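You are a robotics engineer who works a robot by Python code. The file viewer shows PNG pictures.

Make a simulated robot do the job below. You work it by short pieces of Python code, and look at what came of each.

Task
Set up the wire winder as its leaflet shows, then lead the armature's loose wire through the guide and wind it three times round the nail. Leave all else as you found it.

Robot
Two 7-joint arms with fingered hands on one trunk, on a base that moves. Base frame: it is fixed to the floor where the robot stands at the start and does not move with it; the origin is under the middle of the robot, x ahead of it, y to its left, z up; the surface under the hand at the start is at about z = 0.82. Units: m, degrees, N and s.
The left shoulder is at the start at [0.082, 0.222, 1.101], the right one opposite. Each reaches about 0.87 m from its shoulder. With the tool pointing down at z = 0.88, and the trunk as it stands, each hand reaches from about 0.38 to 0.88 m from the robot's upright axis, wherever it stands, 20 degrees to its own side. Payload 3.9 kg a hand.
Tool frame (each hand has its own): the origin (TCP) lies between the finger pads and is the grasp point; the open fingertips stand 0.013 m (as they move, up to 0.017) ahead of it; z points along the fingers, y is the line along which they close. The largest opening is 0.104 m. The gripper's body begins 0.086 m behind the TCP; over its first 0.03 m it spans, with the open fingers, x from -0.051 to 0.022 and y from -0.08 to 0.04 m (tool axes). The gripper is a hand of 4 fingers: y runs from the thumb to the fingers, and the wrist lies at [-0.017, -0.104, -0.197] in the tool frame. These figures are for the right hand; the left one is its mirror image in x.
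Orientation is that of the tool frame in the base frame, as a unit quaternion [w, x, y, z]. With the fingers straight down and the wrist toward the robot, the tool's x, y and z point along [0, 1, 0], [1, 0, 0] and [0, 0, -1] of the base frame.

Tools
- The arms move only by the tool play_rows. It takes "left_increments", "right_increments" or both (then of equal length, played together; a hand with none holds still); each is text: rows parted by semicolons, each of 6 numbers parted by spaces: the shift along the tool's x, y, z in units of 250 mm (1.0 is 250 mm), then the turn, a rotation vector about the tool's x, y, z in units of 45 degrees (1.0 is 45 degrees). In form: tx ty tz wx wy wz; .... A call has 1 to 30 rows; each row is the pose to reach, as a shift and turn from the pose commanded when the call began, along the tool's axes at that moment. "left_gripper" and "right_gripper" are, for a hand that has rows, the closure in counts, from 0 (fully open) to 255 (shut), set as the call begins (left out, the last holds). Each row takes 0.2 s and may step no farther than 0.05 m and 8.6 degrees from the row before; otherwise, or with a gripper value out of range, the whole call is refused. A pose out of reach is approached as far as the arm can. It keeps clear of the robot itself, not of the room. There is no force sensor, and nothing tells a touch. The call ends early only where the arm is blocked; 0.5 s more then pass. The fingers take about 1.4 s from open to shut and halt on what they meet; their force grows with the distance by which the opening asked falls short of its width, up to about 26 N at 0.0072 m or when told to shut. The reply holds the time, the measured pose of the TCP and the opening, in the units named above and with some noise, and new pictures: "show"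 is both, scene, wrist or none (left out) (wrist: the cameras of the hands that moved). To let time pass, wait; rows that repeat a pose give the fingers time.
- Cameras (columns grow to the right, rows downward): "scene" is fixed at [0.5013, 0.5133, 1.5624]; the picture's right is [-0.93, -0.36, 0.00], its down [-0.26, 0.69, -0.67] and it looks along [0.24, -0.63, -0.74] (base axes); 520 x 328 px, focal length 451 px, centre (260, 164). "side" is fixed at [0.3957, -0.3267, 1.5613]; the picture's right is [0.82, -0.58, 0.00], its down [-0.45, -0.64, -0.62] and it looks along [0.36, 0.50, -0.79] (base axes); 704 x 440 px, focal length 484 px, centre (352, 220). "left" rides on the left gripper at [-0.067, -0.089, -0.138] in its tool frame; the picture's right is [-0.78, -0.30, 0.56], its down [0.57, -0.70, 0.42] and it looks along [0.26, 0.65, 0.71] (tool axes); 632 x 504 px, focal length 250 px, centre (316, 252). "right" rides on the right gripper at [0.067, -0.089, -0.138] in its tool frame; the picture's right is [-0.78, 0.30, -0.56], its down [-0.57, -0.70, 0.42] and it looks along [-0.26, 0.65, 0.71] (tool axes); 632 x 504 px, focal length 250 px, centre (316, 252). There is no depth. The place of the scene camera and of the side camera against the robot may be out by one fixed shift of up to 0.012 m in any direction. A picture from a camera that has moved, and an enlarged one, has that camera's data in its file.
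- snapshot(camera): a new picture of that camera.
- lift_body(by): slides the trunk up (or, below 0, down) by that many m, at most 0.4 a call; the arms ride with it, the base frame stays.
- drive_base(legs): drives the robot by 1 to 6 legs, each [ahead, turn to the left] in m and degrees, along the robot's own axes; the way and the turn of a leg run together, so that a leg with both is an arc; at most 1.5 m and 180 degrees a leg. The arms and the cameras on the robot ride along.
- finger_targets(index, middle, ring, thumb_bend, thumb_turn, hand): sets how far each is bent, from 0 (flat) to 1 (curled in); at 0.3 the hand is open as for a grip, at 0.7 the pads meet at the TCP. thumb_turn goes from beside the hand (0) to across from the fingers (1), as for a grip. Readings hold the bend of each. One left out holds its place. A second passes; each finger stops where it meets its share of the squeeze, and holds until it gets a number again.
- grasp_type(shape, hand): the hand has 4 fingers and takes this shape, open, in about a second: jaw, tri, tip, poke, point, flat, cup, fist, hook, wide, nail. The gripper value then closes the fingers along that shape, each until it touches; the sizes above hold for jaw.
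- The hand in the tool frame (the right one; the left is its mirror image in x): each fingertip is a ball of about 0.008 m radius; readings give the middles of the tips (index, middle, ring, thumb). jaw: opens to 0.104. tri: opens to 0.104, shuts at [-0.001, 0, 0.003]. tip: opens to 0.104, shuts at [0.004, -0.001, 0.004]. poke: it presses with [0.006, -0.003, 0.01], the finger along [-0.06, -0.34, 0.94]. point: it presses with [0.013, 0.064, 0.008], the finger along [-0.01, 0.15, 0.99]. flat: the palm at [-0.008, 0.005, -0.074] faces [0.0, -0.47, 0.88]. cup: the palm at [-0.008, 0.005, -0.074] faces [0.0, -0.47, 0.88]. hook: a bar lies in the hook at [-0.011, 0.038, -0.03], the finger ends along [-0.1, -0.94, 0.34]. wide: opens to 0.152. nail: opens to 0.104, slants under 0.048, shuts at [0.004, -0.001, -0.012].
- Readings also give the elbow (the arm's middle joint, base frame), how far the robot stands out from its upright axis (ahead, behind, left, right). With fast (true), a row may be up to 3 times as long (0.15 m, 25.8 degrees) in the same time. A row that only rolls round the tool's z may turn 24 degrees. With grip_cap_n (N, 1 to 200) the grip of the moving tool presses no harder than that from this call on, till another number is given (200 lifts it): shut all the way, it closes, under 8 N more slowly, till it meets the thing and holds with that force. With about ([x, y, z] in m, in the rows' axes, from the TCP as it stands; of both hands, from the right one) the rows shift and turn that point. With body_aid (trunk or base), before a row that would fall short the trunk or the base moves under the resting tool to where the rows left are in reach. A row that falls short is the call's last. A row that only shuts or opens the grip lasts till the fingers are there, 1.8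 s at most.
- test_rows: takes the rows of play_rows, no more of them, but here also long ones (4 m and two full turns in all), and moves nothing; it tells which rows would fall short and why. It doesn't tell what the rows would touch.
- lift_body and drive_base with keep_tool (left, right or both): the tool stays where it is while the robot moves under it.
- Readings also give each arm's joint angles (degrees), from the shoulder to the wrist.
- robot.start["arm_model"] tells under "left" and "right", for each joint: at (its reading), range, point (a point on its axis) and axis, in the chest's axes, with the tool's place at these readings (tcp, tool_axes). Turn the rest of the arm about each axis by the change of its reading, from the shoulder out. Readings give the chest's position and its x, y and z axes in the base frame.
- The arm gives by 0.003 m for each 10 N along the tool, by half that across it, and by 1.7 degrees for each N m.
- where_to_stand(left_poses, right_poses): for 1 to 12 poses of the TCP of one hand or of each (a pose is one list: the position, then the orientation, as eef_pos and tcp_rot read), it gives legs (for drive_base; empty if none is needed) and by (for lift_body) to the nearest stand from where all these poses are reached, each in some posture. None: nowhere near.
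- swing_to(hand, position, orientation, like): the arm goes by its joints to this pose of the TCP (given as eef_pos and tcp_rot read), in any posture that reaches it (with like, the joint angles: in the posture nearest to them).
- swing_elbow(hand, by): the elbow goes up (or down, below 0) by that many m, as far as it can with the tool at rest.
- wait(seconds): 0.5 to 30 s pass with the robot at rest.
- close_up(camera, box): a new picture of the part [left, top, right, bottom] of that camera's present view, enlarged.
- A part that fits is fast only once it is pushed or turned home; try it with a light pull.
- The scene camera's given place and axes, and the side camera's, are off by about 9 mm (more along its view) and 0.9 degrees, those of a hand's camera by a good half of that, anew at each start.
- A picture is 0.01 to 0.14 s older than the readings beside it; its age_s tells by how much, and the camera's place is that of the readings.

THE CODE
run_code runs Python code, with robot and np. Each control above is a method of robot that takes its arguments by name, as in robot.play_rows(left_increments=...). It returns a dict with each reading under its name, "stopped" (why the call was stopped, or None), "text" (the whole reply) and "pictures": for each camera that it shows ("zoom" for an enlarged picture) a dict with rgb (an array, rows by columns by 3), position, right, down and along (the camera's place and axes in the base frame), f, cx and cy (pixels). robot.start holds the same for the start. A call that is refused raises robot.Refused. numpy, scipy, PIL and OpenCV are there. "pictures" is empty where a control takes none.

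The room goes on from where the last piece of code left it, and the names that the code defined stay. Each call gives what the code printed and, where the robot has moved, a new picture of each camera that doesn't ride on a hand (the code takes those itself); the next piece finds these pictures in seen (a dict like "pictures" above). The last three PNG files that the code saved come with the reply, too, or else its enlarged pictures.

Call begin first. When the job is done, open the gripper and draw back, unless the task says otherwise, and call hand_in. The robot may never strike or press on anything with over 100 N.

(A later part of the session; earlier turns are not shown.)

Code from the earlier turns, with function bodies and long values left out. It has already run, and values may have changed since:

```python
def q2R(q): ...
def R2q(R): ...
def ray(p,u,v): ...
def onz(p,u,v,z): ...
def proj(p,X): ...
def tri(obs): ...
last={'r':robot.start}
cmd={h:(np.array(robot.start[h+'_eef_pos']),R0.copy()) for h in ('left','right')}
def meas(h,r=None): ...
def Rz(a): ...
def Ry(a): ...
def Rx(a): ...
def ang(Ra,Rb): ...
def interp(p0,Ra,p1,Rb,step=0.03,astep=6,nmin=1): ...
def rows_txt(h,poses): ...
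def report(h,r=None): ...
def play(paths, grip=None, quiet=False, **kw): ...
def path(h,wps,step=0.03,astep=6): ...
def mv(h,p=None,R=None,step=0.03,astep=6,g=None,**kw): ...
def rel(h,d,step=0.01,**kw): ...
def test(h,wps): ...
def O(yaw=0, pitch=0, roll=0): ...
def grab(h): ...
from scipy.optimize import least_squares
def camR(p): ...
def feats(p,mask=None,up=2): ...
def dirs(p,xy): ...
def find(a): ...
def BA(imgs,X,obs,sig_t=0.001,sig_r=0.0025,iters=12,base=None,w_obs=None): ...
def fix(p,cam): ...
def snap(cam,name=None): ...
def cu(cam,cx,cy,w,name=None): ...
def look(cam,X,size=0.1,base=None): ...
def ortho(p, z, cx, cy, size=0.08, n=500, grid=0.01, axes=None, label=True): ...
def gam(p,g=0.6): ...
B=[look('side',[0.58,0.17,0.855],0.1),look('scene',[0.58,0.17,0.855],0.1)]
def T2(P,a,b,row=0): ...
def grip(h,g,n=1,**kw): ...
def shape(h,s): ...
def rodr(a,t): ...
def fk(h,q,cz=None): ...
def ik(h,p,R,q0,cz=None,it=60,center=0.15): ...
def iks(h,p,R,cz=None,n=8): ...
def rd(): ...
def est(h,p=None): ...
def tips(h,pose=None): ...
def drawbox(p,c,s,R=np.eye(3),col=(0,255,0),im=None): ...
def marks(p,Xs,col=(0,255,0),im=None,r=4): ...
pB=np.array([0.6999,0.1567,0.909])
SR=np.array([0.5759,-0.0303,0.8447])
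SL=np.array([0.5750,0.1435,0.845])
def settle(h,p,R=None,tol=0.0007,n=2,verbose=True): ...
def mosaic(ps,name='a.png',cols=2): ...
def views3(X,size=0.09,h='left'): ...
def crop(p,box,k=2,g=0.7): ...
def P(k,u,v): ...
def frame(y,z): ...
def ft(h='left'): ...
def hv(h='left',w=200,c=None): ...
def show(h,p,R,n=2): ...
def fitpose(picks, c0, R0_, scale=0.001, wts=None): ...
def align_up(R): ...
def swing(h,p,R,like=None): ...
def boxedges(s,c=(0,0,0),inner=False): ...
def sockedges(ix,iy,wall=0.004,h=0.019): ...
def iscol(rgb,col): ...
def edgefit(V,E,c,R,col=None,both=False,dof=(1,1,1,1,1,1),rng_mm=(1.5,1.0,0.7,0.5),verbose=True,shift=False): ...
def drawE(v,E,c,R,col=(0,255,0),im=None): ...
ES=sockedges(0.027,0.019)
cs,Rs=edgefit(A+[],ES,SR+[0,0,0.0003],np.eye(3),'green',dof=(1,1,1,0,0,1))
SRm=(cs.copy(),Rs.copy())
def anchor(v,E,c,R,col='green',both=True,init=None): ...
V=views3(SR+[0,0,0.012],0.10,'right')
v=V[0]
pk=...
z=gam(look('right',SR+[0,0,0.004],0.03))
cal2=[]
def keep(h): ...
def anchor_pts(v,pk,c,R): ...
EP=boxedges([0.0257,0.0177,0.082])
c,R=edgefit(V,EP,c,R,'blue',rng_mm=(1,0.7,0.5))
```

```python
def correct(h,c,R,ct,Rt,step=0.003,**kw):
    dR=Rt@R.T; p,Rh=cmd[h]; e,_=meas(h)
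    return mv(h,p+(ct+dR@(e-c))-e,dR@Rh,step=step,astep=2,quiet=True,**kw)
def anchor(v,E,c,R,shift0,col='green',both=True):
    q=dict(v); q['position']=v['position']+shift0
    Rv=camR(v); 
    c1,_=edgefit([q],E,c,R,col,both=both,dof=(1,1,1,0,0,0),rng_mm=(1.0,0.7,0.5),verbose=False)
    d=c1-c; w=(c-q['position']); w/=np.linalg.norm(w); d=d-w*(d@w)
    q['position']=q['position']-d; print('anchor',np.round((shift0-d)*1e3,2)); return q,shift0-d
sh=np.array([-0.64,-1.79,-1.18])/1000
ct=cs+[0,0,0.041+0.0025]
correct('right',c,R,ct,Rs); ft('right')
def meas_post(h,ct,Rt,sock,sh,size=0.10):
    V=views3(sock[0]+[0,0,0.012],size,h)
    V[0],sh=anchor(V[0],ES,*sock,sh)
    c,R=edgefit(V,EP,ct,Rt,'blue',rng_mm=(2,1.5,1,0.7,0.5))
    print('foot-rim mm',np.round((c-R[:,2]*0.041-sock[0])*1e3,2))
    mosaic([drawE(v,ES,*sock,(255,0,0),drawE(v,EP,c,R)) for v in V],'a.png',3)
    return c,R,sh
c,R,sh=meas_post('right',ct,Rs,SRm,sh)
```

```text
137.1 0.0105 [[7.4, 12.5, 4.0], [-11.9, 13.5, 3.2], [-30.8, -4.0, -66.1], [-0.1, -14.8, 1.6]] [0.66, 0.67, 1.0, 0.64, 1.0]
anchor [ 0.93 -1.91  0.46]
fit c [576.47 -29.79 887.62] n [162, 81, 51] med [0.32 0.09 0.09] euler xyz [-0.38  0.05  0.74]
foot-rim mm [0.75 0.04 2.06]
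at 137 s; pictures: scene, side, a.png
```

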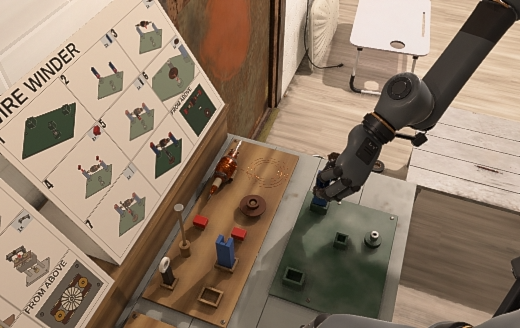

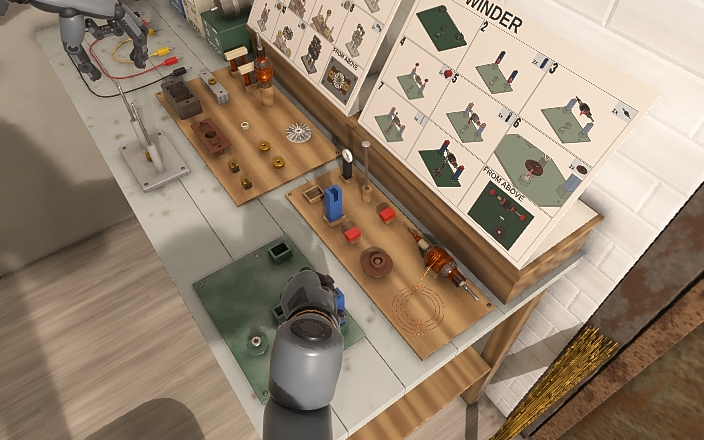

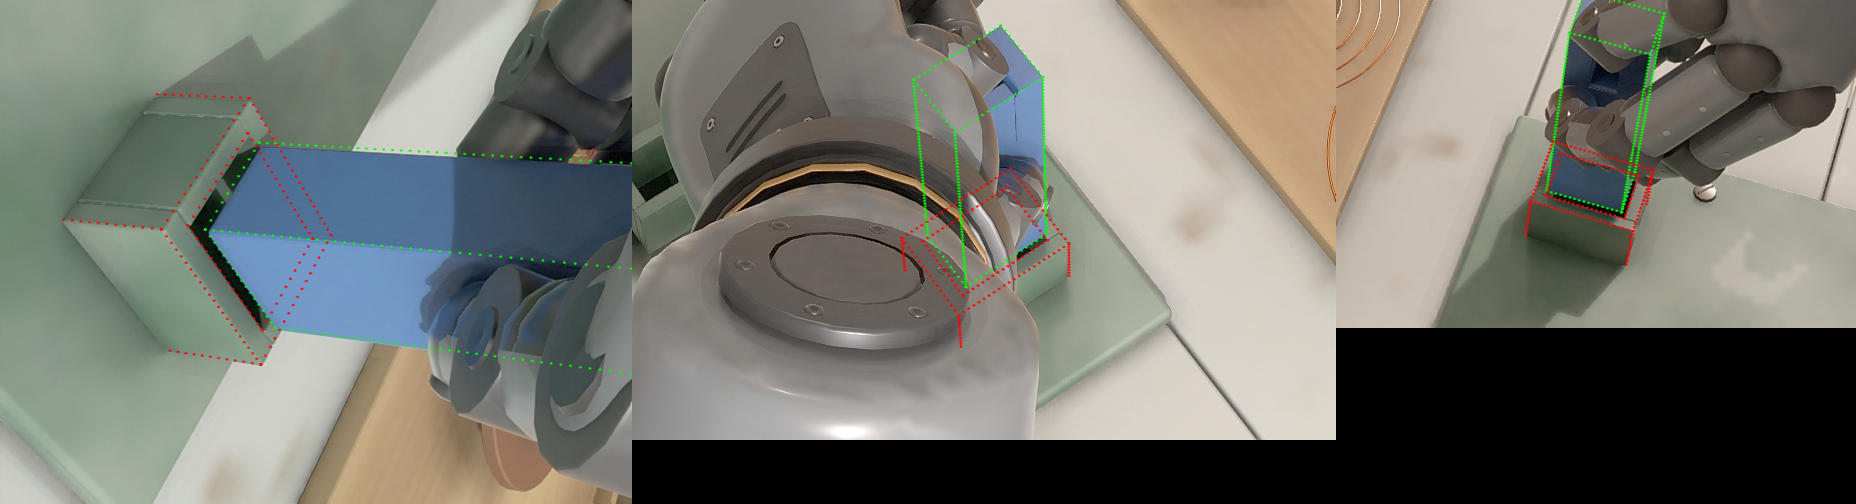

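```python
rel('right',[-0.001,0,0],quiet=True)
rel('right',[0,0,-0.004],step=0.001); ft('right')
c,R,sh=meas_post('right',c+[-0.001,0,-0.004],R,SRm,sh)
```

```text
right pos [ 0.5715 -0.0297  0.8908] err mm [-0.2  0.5 -0.4] aerr 0.33 w 0.0105 t 138.6 stop None
138.6 0.0105 [[7.4, 12.5, 4.0], [-11.9, 13.5, 3.2], [-30.8, -4.0, -66.1], [-0.1, -14.8, 1.6]] [0.66, 0.67, 1.0, 0.64, 1.0]
anchor [ 0.66 -1.16  0.76]
fit c [575.88 -30.29 884.81] n [157, 74, 39] med [0.09 0.15 0.14] euler xyz [ 0.76 -1.16 -0.17]
foot-rim mm [ 1.03  0.35 -0.73]
at 139 s; pictures: scene, side, a.png
```

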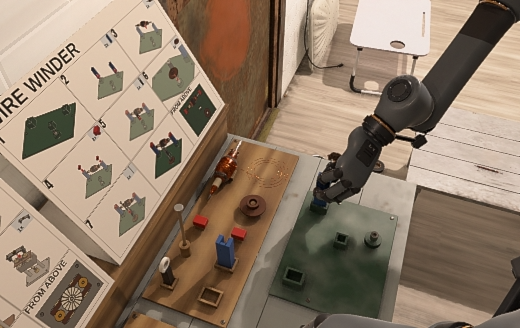

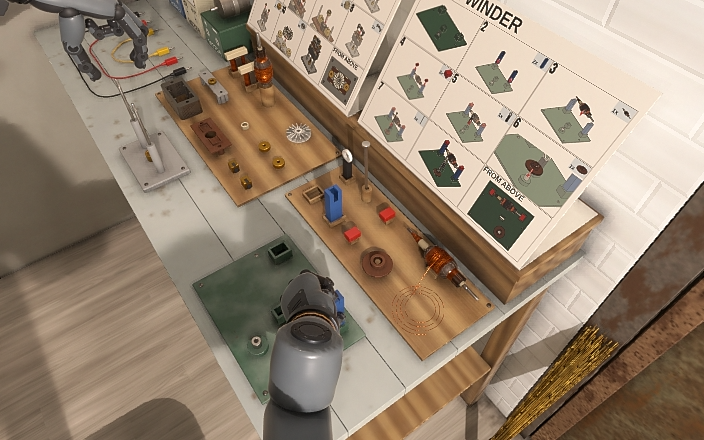

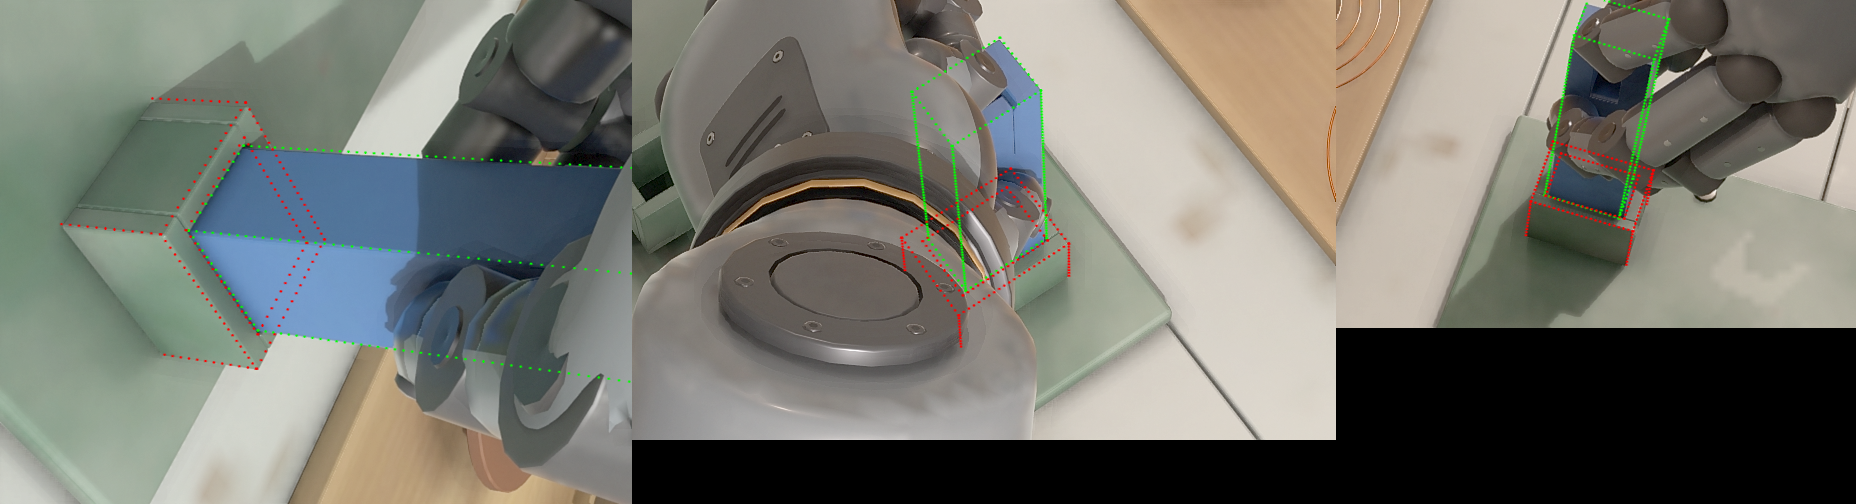

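```python
rel('right',[0,0,0.0015],quiet=True)
rel('right',[-0.001,-0.0002,0],quiet=True)
rel('right',[0,0,-0.0055],step=0.001); ft('right')
c,R,sh=meas_post('right',c+[-0.001,0,-0.004],R,SRm,sh)
```

```text
right pos [ 0.5713 -0.0293  0.8874] err mm [0.6 1.1 0.2] aerr 0.26 w 0.0101 t 141.3 stop None
141.3 0.0101 [[7.4, 12.5, 4.0], [-11.9, 13.5, 3.2], [-30.8, -4.0, -66.1], [-1.4, -15.7, 2.9]] [0.66, 0.67, 1.0, 0.64, 1.0]
anchor [ 0.62 -0.18  1.53]
fit c [575.23 -29.99 879.87] n [122, 73, 38] med [0.13 0.11 0.08] euler xyz [ 0.16 -0.02  0.96]
foot-rim mm [-0.44  0.22 -5.68]
at 141 s; pictures: scene, side, a.png
```

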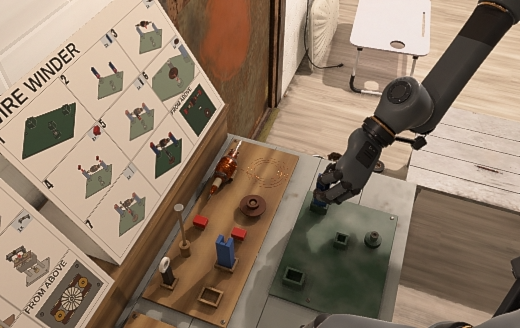

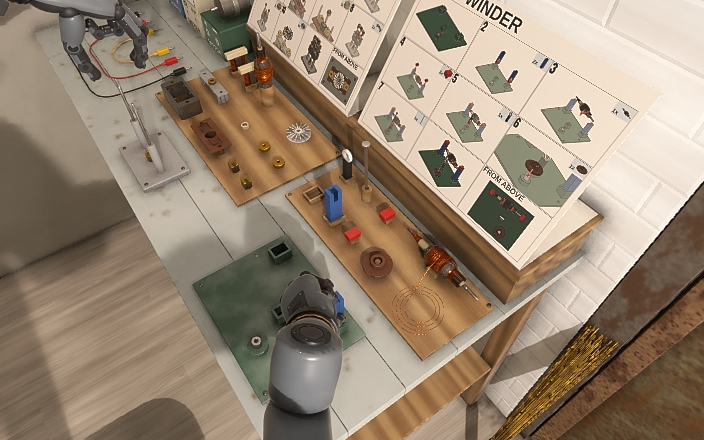

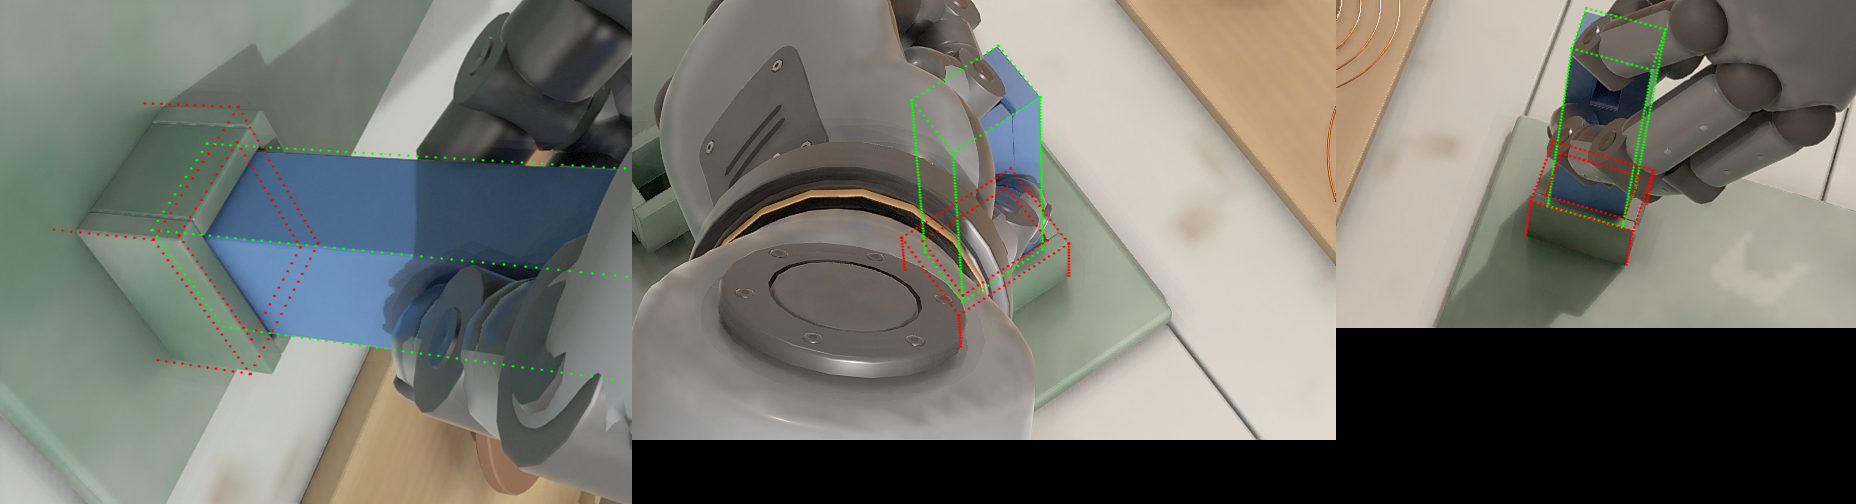

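```python
def post_fixed(c,R,name='a.png'):
    V=[gam(look(k,c+[0,0,0.015],0.1)) for k in ('side','scene')]
    c,R=edgefit(V,EP,c,R,'blue',rng_mm=(2,1.5,1,0.7,0.5)); print('top z',c[2]+0.041)
    mosaic([drawE(v,EP,c,R) for v in V],name,3); return c,R
rel('right',[0.0002,0,-0.012],step=0.0015); ft('right'); print(est('right')[0])
c,R=post_fixed(c+[0,0,-0.012],R)
rel('right',[0,0,-0.003],step=0.001); ft('right'); print(est('right')[0])
c,R=post_fixed(c+[0,0,-0.0015],R)
```

```text
right pos [ 0.5707 -0.0296  0.8756] err mm [-0.2  0.8  0.4] aerr 0.26 w 0.0106 t 143.6 stop None
143.6 0.0106 [[7.4, 12.5, 4.0], [-11.9, 13.5, 3.2], [-30.8, -4.0, -66.1], [0.2, -15.0, 2.4]] [0.66, 0.67, 1.0, 0.64, 1.0]
[ 0.5703 -0.0298  0.8752]
fit c [574.81 -30.47 866.94] n [71, 19] med [0.02 0.08] euler xyz [-0.09 -0.96  1.06]
top z 0.9079436416265917
right pos [ 0.5711 -0.0298  0.8751] err mm [0.2 0.6 2.9] aerr 0.26 w 0.0106 t 144.3 stop None
144.3 0.0106 [[7.4, 12.5, 4.0], [-11.9, 13.5, 3.2], [-30.8, -4.0, -66.1], [0.2, -15.0, 2.4]] [0.66, 0.67, 1.0, 0.64, 1.0]
[ 0.571  -0.0299  0.8749]
fit c [575.3  -30.26 865.68] n [72, 21] med [0.08 0.09] euler xyz [-0.16  0.11  1.12]
top z 0.9066758137241754
at 144 s; pictures: scene, side, a.png
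```

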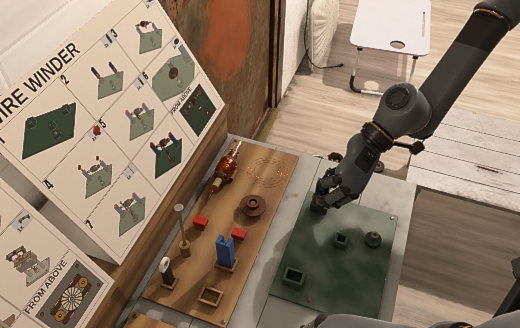

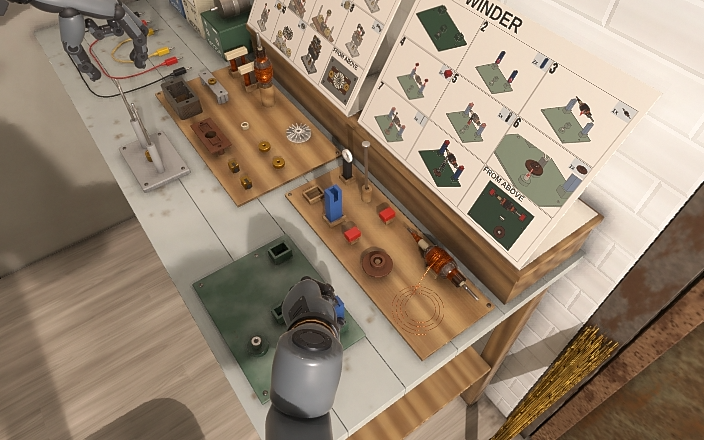

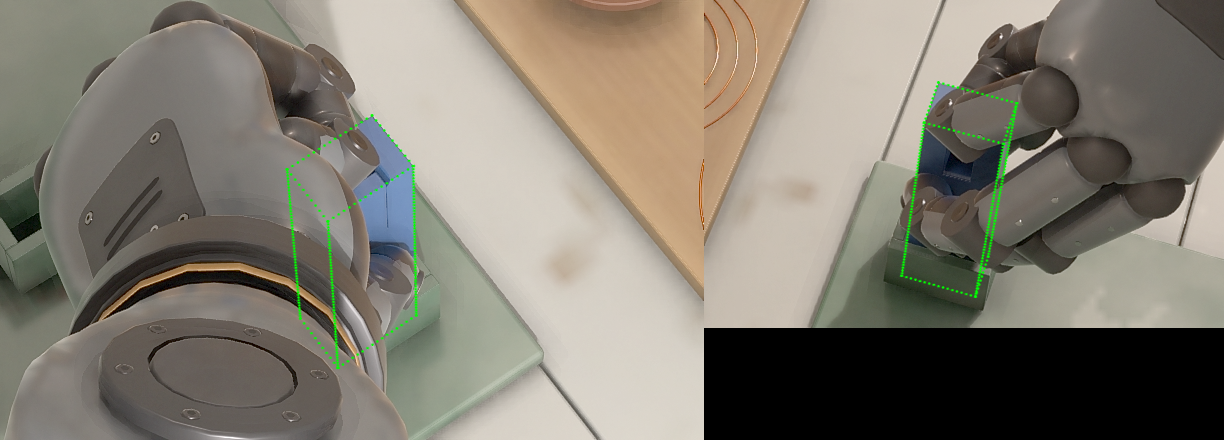

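```python
rel('right',[0,0,-0.003],step=0.001); ft('right'); print(est('right')[0])
c,R=post_fixed(c,R,'b.png')
rel('right',[0,0,0.0075],step=0.0015); ft('right'); print(est('right')[0])
c,R=post_fixed(c,R)
```

```text
right pos [ 0.5712 -0.0294  0.8746] err mm [0.3 1.  5.4] aerr 0.32 w 0.0109 t 145.1 stop None
145.1 0.0109 [[7.4, 12.5, 4.0], [-11.9, 13.5, 3.2], [-30.8, -4.0, -66.1], [0.2, -15.0, 2.4]] [0.66, 0.67, 1.0, 0.64, 1.0]
[ 0.5701 -0.0294  0.8738]
fit c [575.39 -30.07 865.6 ] n [72, 21] med [0.03 0.07] euler xyz [-0.34  0.18  1.48]
top z 0.9066001235668947
right pos [ 0.571  -0.0289  0.8775] err mm [0.1 1.5 0.8] aerr 0.18 w 0.0109 t 147.0 stop None
147.0 0.0109 [[7.4, 12.5, 4.0], [-11.9, 13.5, 3.2], [-30.8, -4.0, -66.1], [0.2, -15.0, 2.4]] [0.66, 0.67, 1.0, 0.64, 1.0]
[ 0.5706 -0.0293  0.8775]
fit c [575.66 -30.23 866.05] n [71, 14] med [0.02 0.11] euler xyz [-0.59  0.55  0.94]
top z 0.9070548148127618
at 147 s; pictures: scene, side, b.png, a.png
```

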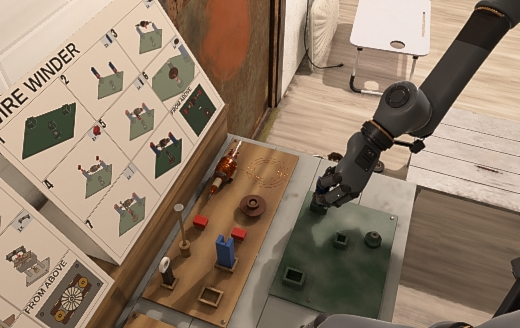

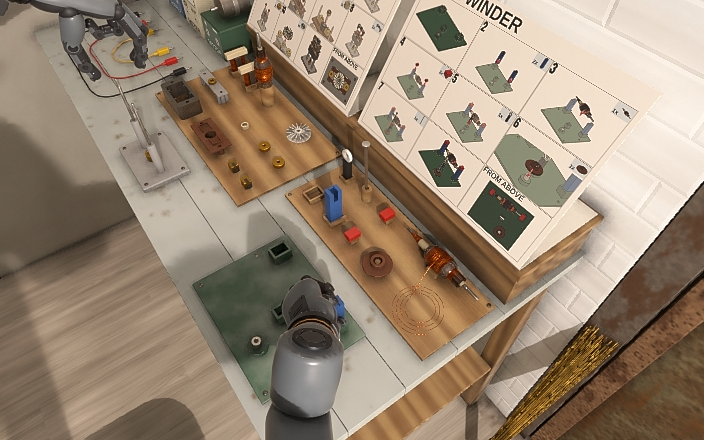

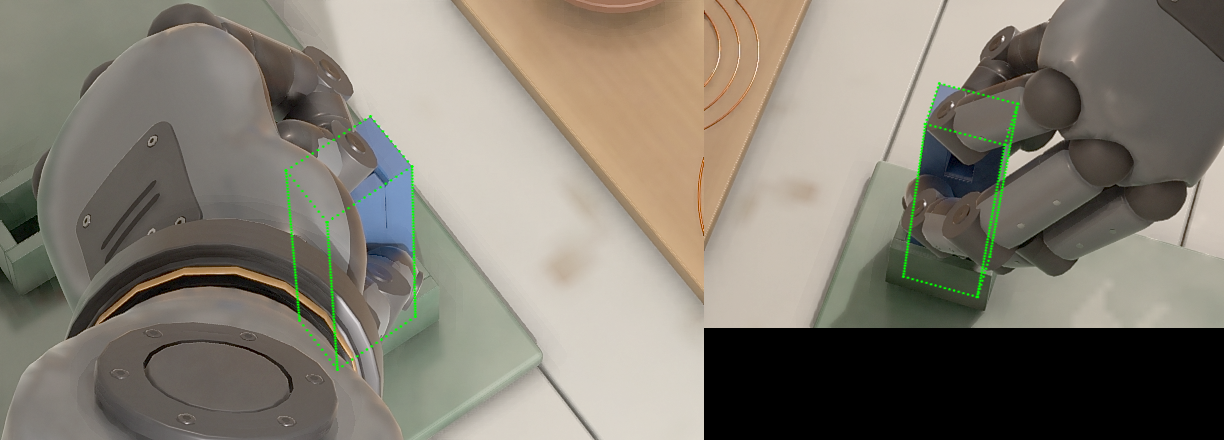

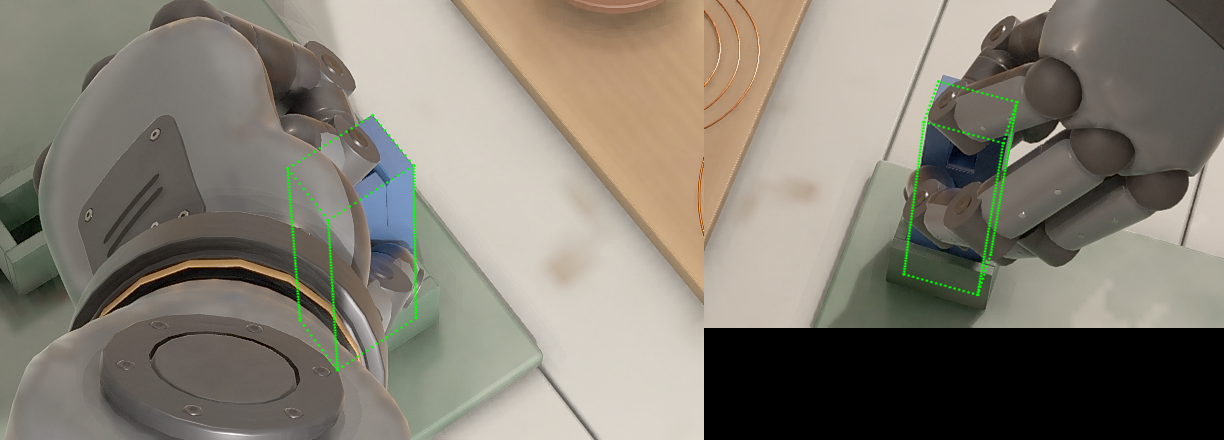

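```python
rel('right',[0,0,-0.005],step=0.0015)
grip('right',190); grip('right',140)
p0,R_=cmd['right']
play({'right':path('right',[(p0-R_[:,2]*0.06+[0,0,0.005],None),(p0+[-0.07,-0.08,0.12],None)],0.015)})
keep('right')
c,R=post_fixed(np.array([0.5757,-0.0301,0.8655]),Rs)
```

```text
right pos [ 0.5705 -0.0302  0.8726] err mm [-0.4  0.2  0.9] aerr 0.32 w 0.0108 t 147.8 stop None
right pos [ 0.5022 -0.1096  0.9914] err mm [ 1.3  0.8 -0.3] aerr 0.10 w 0.0467 t 153.5 stop None
fit c [575.25 -29.83 865.5 ] n [230, 163] med [0.12 0.15] euler xyz [-0.27  0.25 -0.03]
top z 0.9065028372675457
at 153 s; pictures: scene, side, a.png
```

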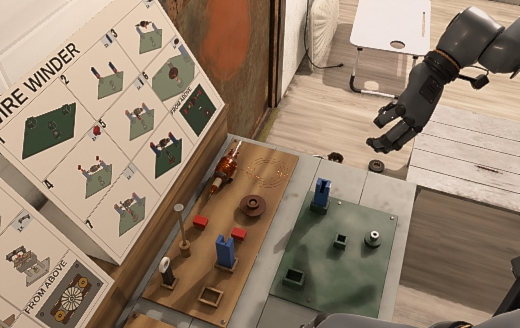

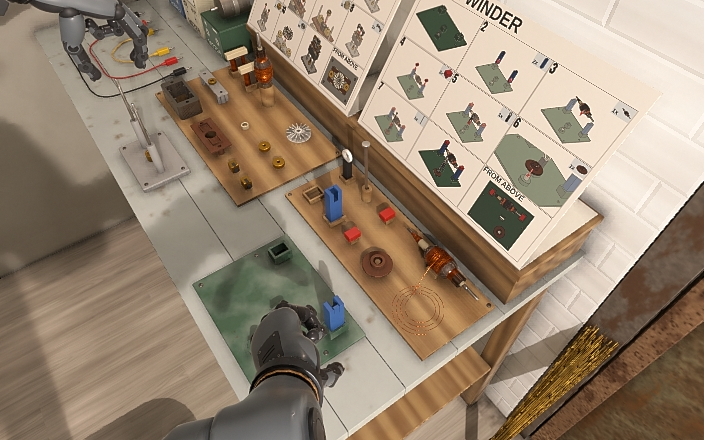

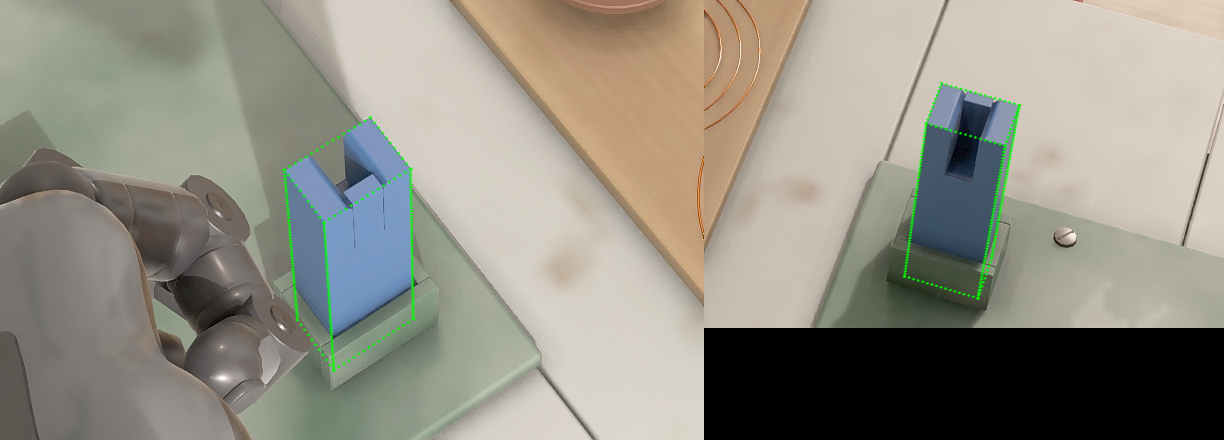

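```python
play({'right':path('right',[([0.48,-0.13,1.03],O(60,0,-20))],0.04,8)}); keep('right')
play({'right':path('right',[([0.48,-0.22,1.08],O(20))],0.04,8)}); keep('right')
RP=(cmd['right'][0].copy(),cmd['right'][1].copy())
cB,RB=edgefit([gam(look(k,pB-[0,0,0.03],0.1)) for k in ('side','scene')],EP,pB-[0,0,0.041],np.eye(3),'blue')
Rl=O(-90,0,40); pg=np.array([cB[0]-0.003,cB[1],cB[2]+0.041-0.0325])
wps=[([0.52,0.24,1.05],O(-45,0,15)),(pg-Rl[:,2]*0.12+[0,0,0.02],Rl),(pg-Rl[:,2]*0.05,Rl)]
test('left',wps+[(pg,Rl),(pg+[0,0,0.03],Rl),([0.572,0.143,0.905],Rl),([0.572,0.143,0.87],Rl)])
```

```text
right pos [ 0.4803 -0.1292  1.0312] err mm [0.3 0.8 1.2] aerr 0.23 w 0.0467 t 154.9 stop None
right pos [ 0.4819 -0.2188  1.0793] err mm [ 1.9  1.2 -0.7] aerr 0.26 w 0.0468 t 156.6 stop None
fit c [699.72 157.25 867.87] n [254, 159] med [0.15 0.14] euler xyz [-0.05  0.04  0.43]
every row is in reach
left fingertips at the last pose, as now bent (base frame): [[0.567, 0.112, 0.86], [0.583, 0.112, 0.873], [0.56, 0.15, 0.93], [0.574, 0.175, 0.867]]
at 157 s; pictures: scene, side, 365_zoom.png, 366_zoom.png
```

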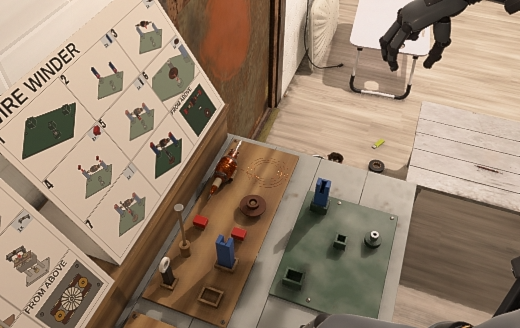

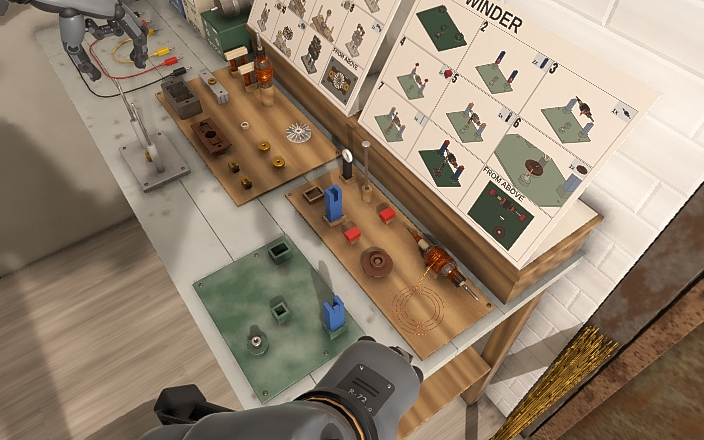

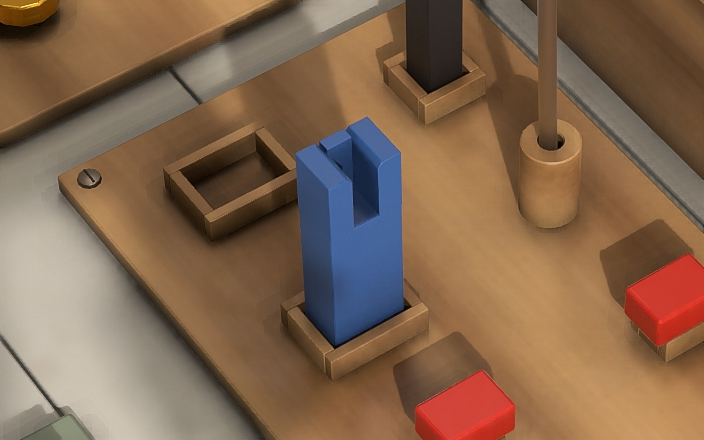

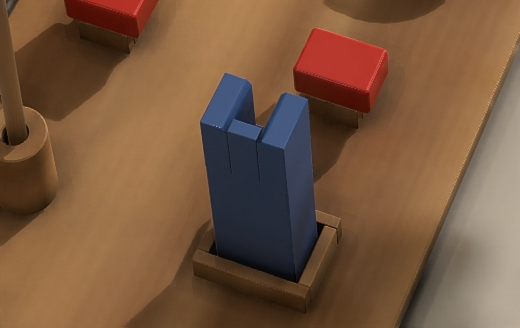

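```python
play({'left':path('left',wps[:1],0.04,8)},grip={'left':145}); keep('left')
play({'left':path('left',wps[1:2],0.03,7)}); keep('left')
play({'left':path('left',wps[2:],0.02,7)}); keep('left'); print(last['r']['left_elbow'],last['r']['left_joint angles'])
mv('left',pg,None,step=0.01); settle('left',pg,n=1)
grip('left',200); ft()
grip('left',255); ft(); rd(); ft()
rel('left',[0,0,0.003],step=0.002); rd(); ft()
V=views3(cB,0.14,'left')
mosaic([marks(v,tips('left'),im=drawE(v,EP,cB+[0,0,0.003],RB)) for v in V[:2]],'a.png',2)
```

```text
left pos [0.5189 0.2395 1.0484] err mm [-1.1 -0.5 -1.6] aerr 0.24 w 0.0452 t 158.3 stop None
left pos [0.6208 0.1567 0.9877] err mm [ 1.2 -0.5 -0.6] aerr 0.26 w 0.0452 t 160.3 stop None
left pos [0.6526 0.1581 0.9298] err mm [-12.    0.9  15.1] aerr 0.27 w 0.0452 t 161.7 stop None
[0.2433, 0.3987, 1.2214] [-67.6, 146.2, 64.8, 98.0, 141.0, -19.0, -84.1]
left pos [0.6531 0.1582 0.9292] err mm [-43.6   1.   52.8] aerr 0.27 w 0.0452 t 162.2 stop None
settled [0.6538 0.1588 0.9289] err [-42.9   1.5  52.5] cmd off [ 43.8  -1.4 -53.3]
164.1 0.0196 [[-8.7, 17.8, 3.9], [10.4, 18.2, 3.7], [29.5, -7.1, -54.2], [0.3, -17.9, 3.2]] [0.62, 0.62, 0.95, 0.63, 1.0]
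165.4 0.0 [[-7.5, 4.7, 3.8], [10.7, 2.2, 3.2], [29.8, -7.0, -56.1], [0.5, -3.1, 1.7]] [0.7, 0.71, 0.97, 0.7, 1.0]
166.0 0.0 [[-7.5, 4.7, 3.8], [10.7, 2.2, 3.2], [30.5, -5.9, -61.6], [1.0, -2.4, 1.8]] [0.7, 0.71, 1.0, 0.7, 1.0]
left pos [0.6543 0.1593 0.9309] err mm [-86.3   3.4 104.8] aerr 0.27 w 0.0 t 167.0 stop None
167.6 0.0 [[-7.5, 4.7, 3.8], [11.9, 1.7, 3.1], [29.6, -5.8, -62.4], [1.0, -2.1, 2.0]] [0.7, 0.71, 1.0, 0.7, 1.0]
at 168 s; pictures: scene, side, a.png
```

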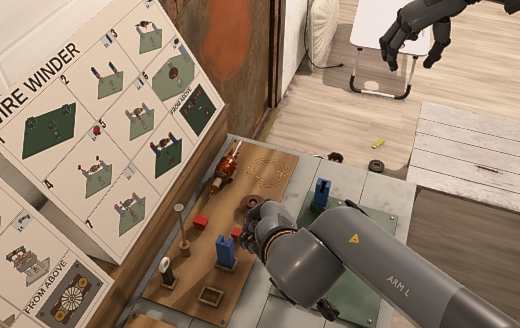

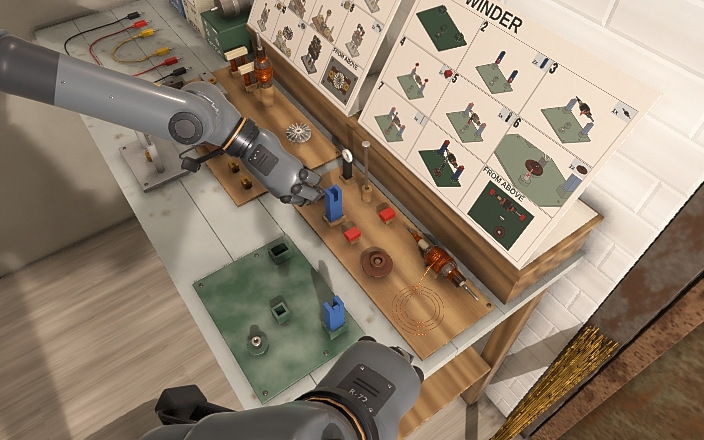

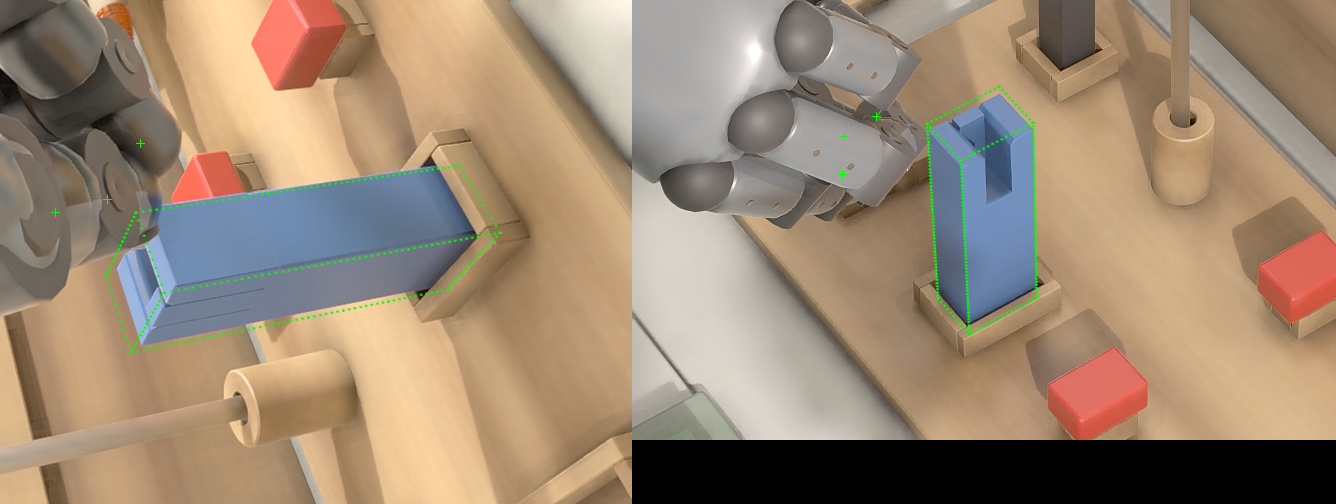

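```python
class Short(Exception): pass
def play(paths,grip=None,quiet=False,soft=False,**kw):
    n=max(len(v) for v in paths.values())
    paths={h:list(v)+[v[-1]]*(n-len(v)) for h,v in paths.items()}
    for s in range(0,n,30):
        a=dict(kw)
        for h,v in paths.items():
            a[h+'_increments']=rows_txt(h,v[s:s+30])
            if grip and h in grip and s==0: a[h+'_gripper']=int(grip[h])
        r=robot.play_rows(**a); last['r']=r
        for h,v in paths.items(): cmd[h]=(np.array(v[s:s+30][-1][0],float),v[s:s+30][-1][1])
        odd=[l for l in r['text'].split('\n') if not any(l.startswith(k) for k in ('t:','left_','right_','trunk','robot x','stands','chest','left joints','right joints'))]
        far=any(np.linalg.norm(meas(h)[0]-cmd[h][0])>0.010 or ang(meas(h)[1],cmd[h][1])>3 for h in paths)
        if odd: print('NOTE',odd)
        if r['stopped'] or far or any('short' in l for l in odd):
            for h in paths: report(h); cmd[h]=meas(h,r); print(r[h+'_joint angles'])
            if soft: return r
            raise Short(str(r['stopped']))
    if not quiet:
        for h in paths: report(h)
    return r
cmd['left']=meas('left')
mv('left',cmd['left'][0]+[-0.06,0,0.07],None,g=145); print(last['r']['left_joint angles'])
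print(show('left',pg,Rl,4)); print(show('left',cmd['left'][0],Rl,4))
```

```text
left pos [0.5921 0.159  1.0009] err mm [-2.3 -0.4  0. ] aerr 0.00 w 0.0442 t 171.6 stop None
[-43.5, 136.0, 51.3, 114.3, 137.8, -21.6, -72.5]
[([70, 66, -80, 79, -49, 30, 77], 64), ([43, 48, -29, 75, -91, 54, 89], 60), ([48, 57, -42, 98, 81, -46, -64], 45)]
[([41, 64, -19, 101, -88, 63, 109], 42), ([60, 83, -52, 103, -67, 44, 103], 40), ([41, 71, -23, 123, 84, -58, -48], 20)]
at 172 s; pictures: scene, side
```

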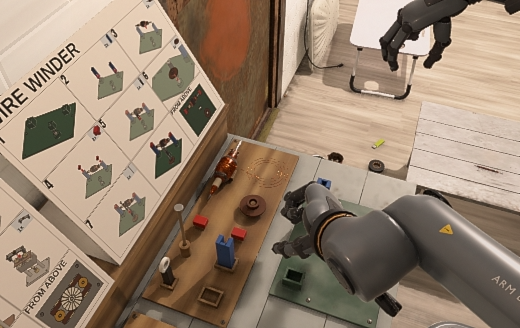

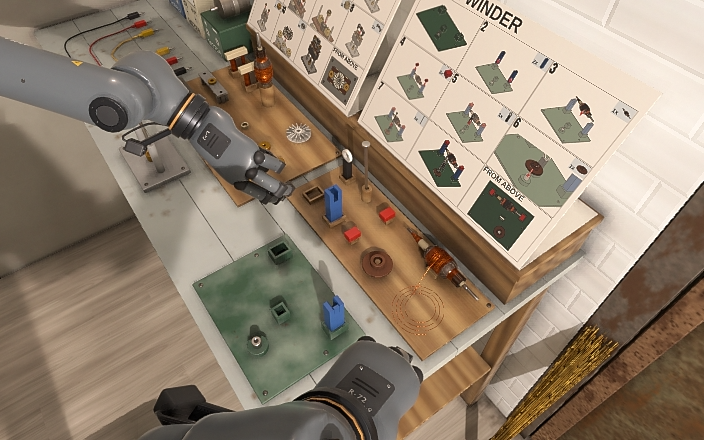

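```python
mv('left',[0.60,0.17,1.10],None)
swing('left',[0.60,0.17,1.10],Rl,like=[45,72,-23,118,86,-62,-50])
play({'left':path('left',wps[1:],0.02,7)}); print(last['r']['left_elbow'],last['r']['left_joint angles'])
mv('left',pg,None,step=0.01); settle('left',pg,n=1)
grip('left',200); ft()
grip('left',255); ft(); rd(); ft()
rel('left',[0,0,0.003],step=0.002); rd(); ft()
V=views3(cB,0.14,'left')
mosaic([marks(v,tips('left'),im=drawE(v,EP,cB+[0,0,0.003],RB)) for v in V[:2]],'a.png',2)
```

```text
left pos [0.5984 0.1704 1.1012] err mm [-1.6  0.4  1.2] aerr 0.00 w 0.0442 t 172.8 stop None
left pos [0.6008 0.169  1.0988] err mm [ 0.8 -1.  -1.2] aerr 0.36 w 0.0443 t 176.5 stop None
[61.2, 79.6, -31.3, 116.4, 100.7, -59.5, -49.8]
left pos [0.6634 0.1579 0.9133] err mm [-1.2  0.7 -1.4] aerr 0.23 w 0.0443 t 179.2 stop None
[0.2534, 0.4511, 1.049] [51.3, 67.7, -46.1, 108.4, 84.3, -43.3, -56.6]
left pos [0.6959 0.1568 0.8747] err mm [-0.8 -0.4 -1.7] aerr 0.23 w 0.0443 t 180.6 stop None
settled [0.6967 0.1573 0.876 ] err [-0.   0.1 -0.3] cmd off [0. 0. 0.]
182.1 0.0221 [[-9.1, 20.2, 4.1], [11.6, 18.4, 3.5], [30.2, -7.2, -53.8], [-0.1, -21.3, 3.2]] [0.61, 0.61, 0.95, 0.62, 1.0]
183.4 0.0116 [[-8.6, 15.3, 4.3], [11.2, 14.7, 4.7], [29.7, -7.4, -60.0], [-0.2, -13.0, 3.2]] [0.65, 0.65, 0.99, 0.66, 1.0]
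183.9 0.0115 [[-8.6, 15.3, 4.3], [11.2, 14.7, 4.7], [30.3, -6.2, -62.9], [-0.2, -13.0, 3.2]] [0.65, 0.65, 1.0, 0.66, 1.0]
left pos [0.6979 0.1565 0.8776] err mm [ 1.2 -0.7 -1.8] aerr 0.26 w 0.0115 t 184.6 stop None
185.1 0.0115 [[-8.6, 15.3, 4.3], [11.2, 14.7, 4.7], [30.5, -5.4, -64.8], [-0.2, -13.0, 3.2]] [0.65, 0.65, 1.0, 0.66, 1.0]
at 185 s; pictures: scene, side, a.png
```

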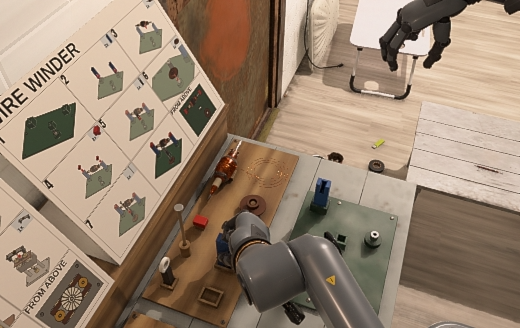

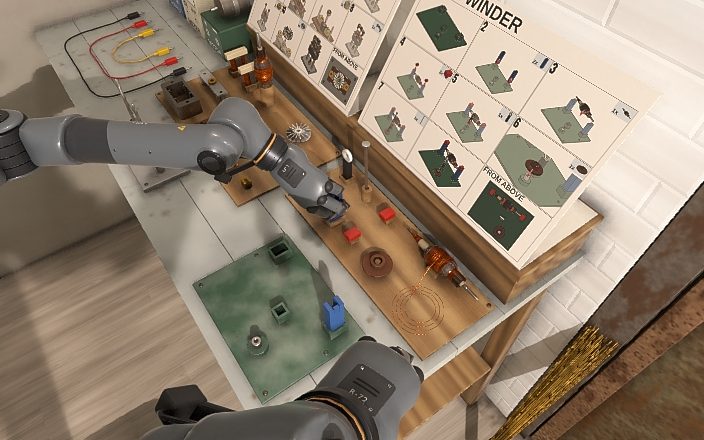

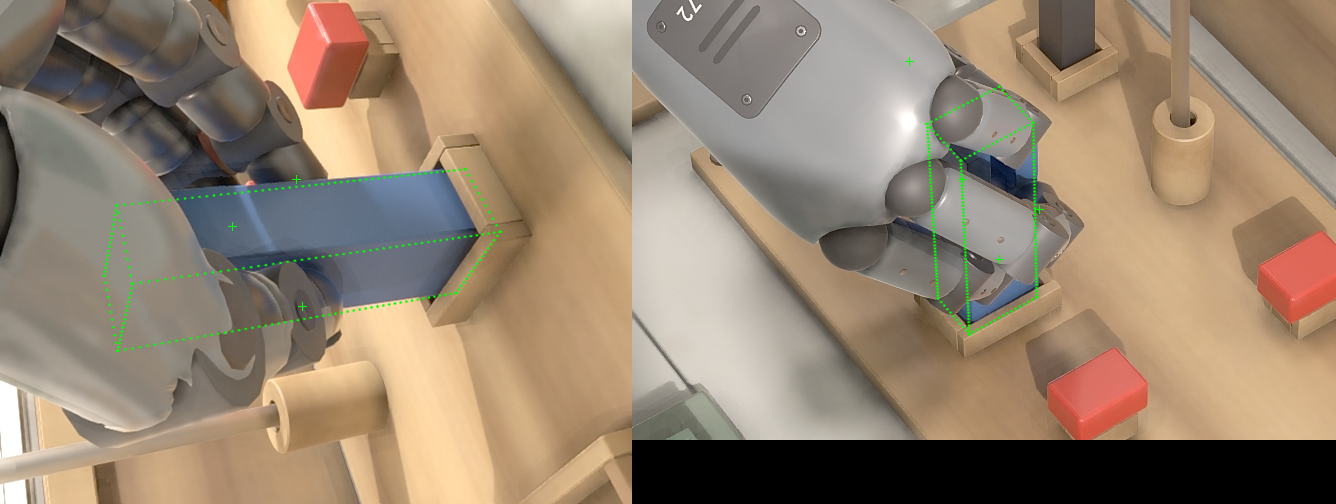

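```python
SLm=edgefit(B,ES,SL,Rz(0.3),'green',dof=(1,1,1,0,0,1))
rel('left',[0,0,0.03],step=0.005); ft()
play({'left':path('left',[([0.572,0.143,0.909],None),([0.572,0.143,0.903],None)],0.012)}); ft(); keep('left')
V=views3(SLm[0]+[0,0,0.012],0.10,'left')
mosaic([drawE(v,ES,*SLm,(255,0,0)) for v in V],'a.png',3); print(est('left')[0])
```

```text
fit c [575.03 143.86 844.74] n [212, 193] med [0.14 0.14] euler xyz [0.   0.   0.17]
left pos [0.6977 0.1582 0.9095] err mm [1.  1.  0.1] aerr 0.26 w 0.0115 t 186.7 stop None
186.7 0.0115 [[-8.6, 15.3, 4.3], [11.2, 14.7, 4.7], [30.5, -5.4, -64.8], [-0.2, -13.0, 3.2]] [0.65, 0.65, 1.0, 0.66, 1.0]
left pos [0.5721 0.1422 0.9035] err mm [ 0.1 -0.8  0.5] aerr 0.26 w 0.0115 t 189.4 stop None
189.4 0.0115 [[-8.6, 15.3, 4.3], [11.2, 14.7, 4.7], [30.5, -5.4, -64.8], [-0.2, -13.0, 3.2]] [0.65, 0.65, 1.0, 0.66, 1.0]
[0.5723 0.1426 0.9039]
at 189 s; pictures: scene, side, a.png
```

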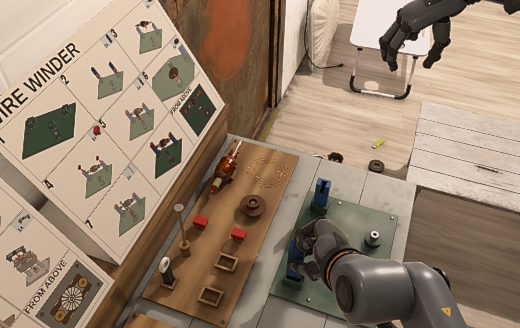

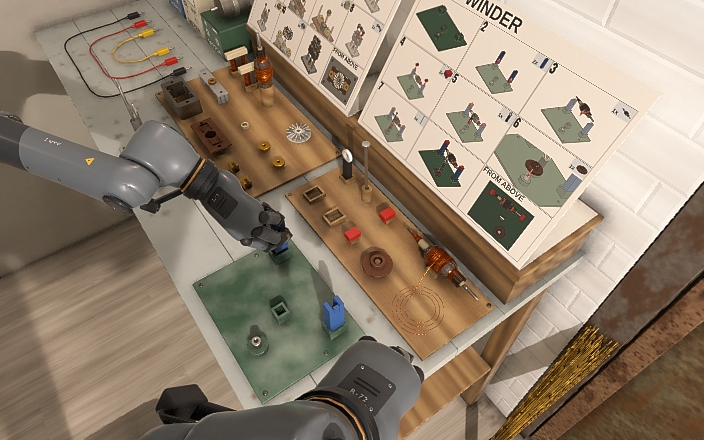

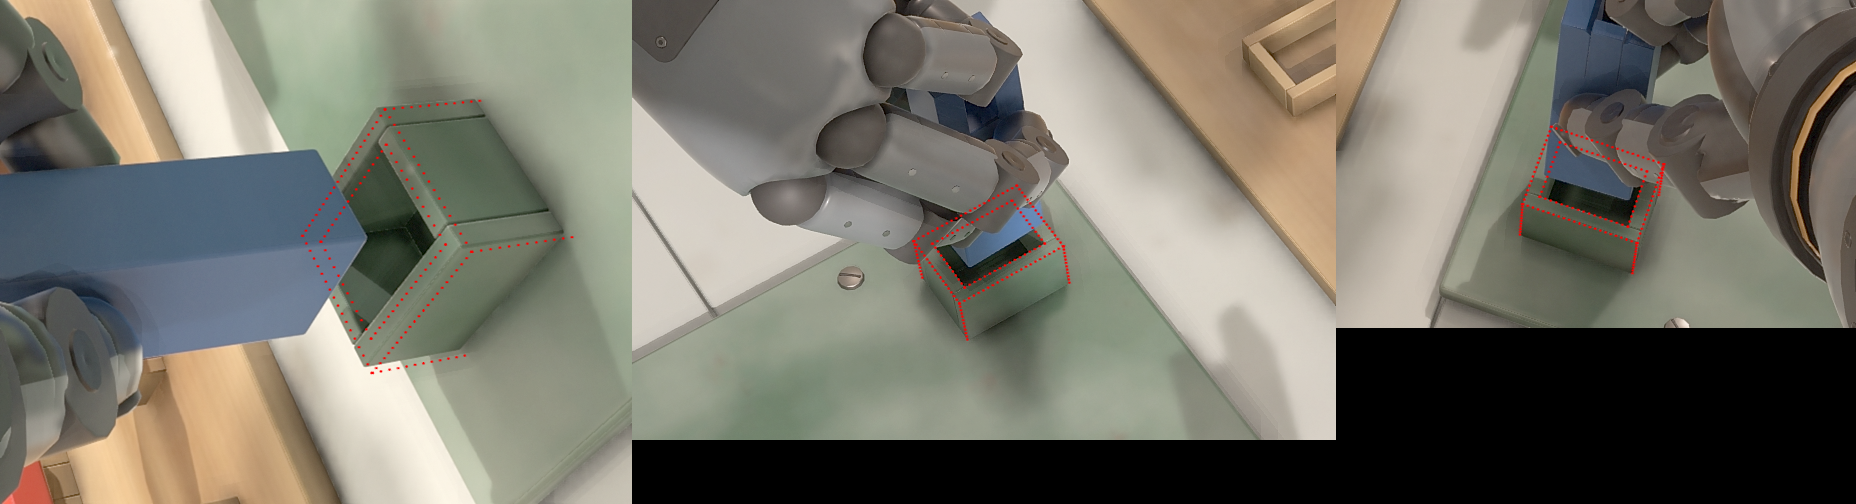

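```python
pk=[((459,247),(-17.5,13.5,0)),((378,106),(-17.5,-13.5,0)),((366,366),(17.5,13.5,0)),((437,236),(-13.5,9.5,0)),((379,142),(-13.5,-9.5,0)),((365,333),(13.5,9.5,0))]
v0=V[0]; V[0]=anchor_pts(V[0],pk,*SLm); sh=V[0]['position']-v0['position']; mosaic(V,'a.png',3)
c,R=fitpose([(0,367,238,(-13,9,-41)),(0,318,150,(-13,-9,-41)),(0,304,334,(13,9,-41)),(1,968,267,(-13,-9,-41)),(1,1042,228,(13,-9,-41)),(1,979,13,(13,9,41)),(2,1545,174,(13,9,-41)),(2,1630,198,(-13,9,-41))],np.array([0.575,0.143,0.895]),np.eye(3))
c,R=edgefit(V,EP,c,R,'blue',rng_mm=(1,0.7,0.5)); print('foot',c-R[:,2]*0.041)
ct=SLm[0]+[0,0,0.041+0.0025]
correct('left',c,R,ct,SLm[1]); ft()
c,R,sh=meas_post('left',ct,SLm[1],SLm,sh)
```

```text
cam shift [-0.3782  1.351  -0.571 ] res px [ 3.7 -1.  -0.8 -1.3 -1.3  1.2 -0.1  2.9 -0.6 -2.  -1.5  0. ]
res mm [ 0.1 -0.1 -0.  -0.9 -0.3 -0.  -0.3  0.4  0.3 -1.4  0.1 -0.1 -0.3  0.   0.1  0.9]
c [0.5751 0.1409 0.8964] up [-0.0125 -0.0367  0.9992] rotvec deg [ 2.088  -0.7553  2.0071]
fit c [575.51 141.88 896.82] n [146, 35, 108] med [0.12 0.32 0.06] euler xyz [ 1.8  -0.22  1.93]
foot [0.5756 0.1432 0.8558]
190.5 0.0115 [[-8.6, 15.3, 4.3], [11.2, 14.7, 4.7], [30.5, -5.4, -64.8], [-0.2, -13.0, 3.2]] [0.65, 0.65, 1.0, 0.66, 1.0]
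anchor [0.44 1.39 0.49]
fit c [574.93 145.34 887.65] n [161, 50, 110] med [0.14 0.63 0.15] euler xyz [-0.55 -0.4   0.11]
foot-rim mm [0.2  1.08 1.91]
at 190 s; pictures: scene, side, a.png
```

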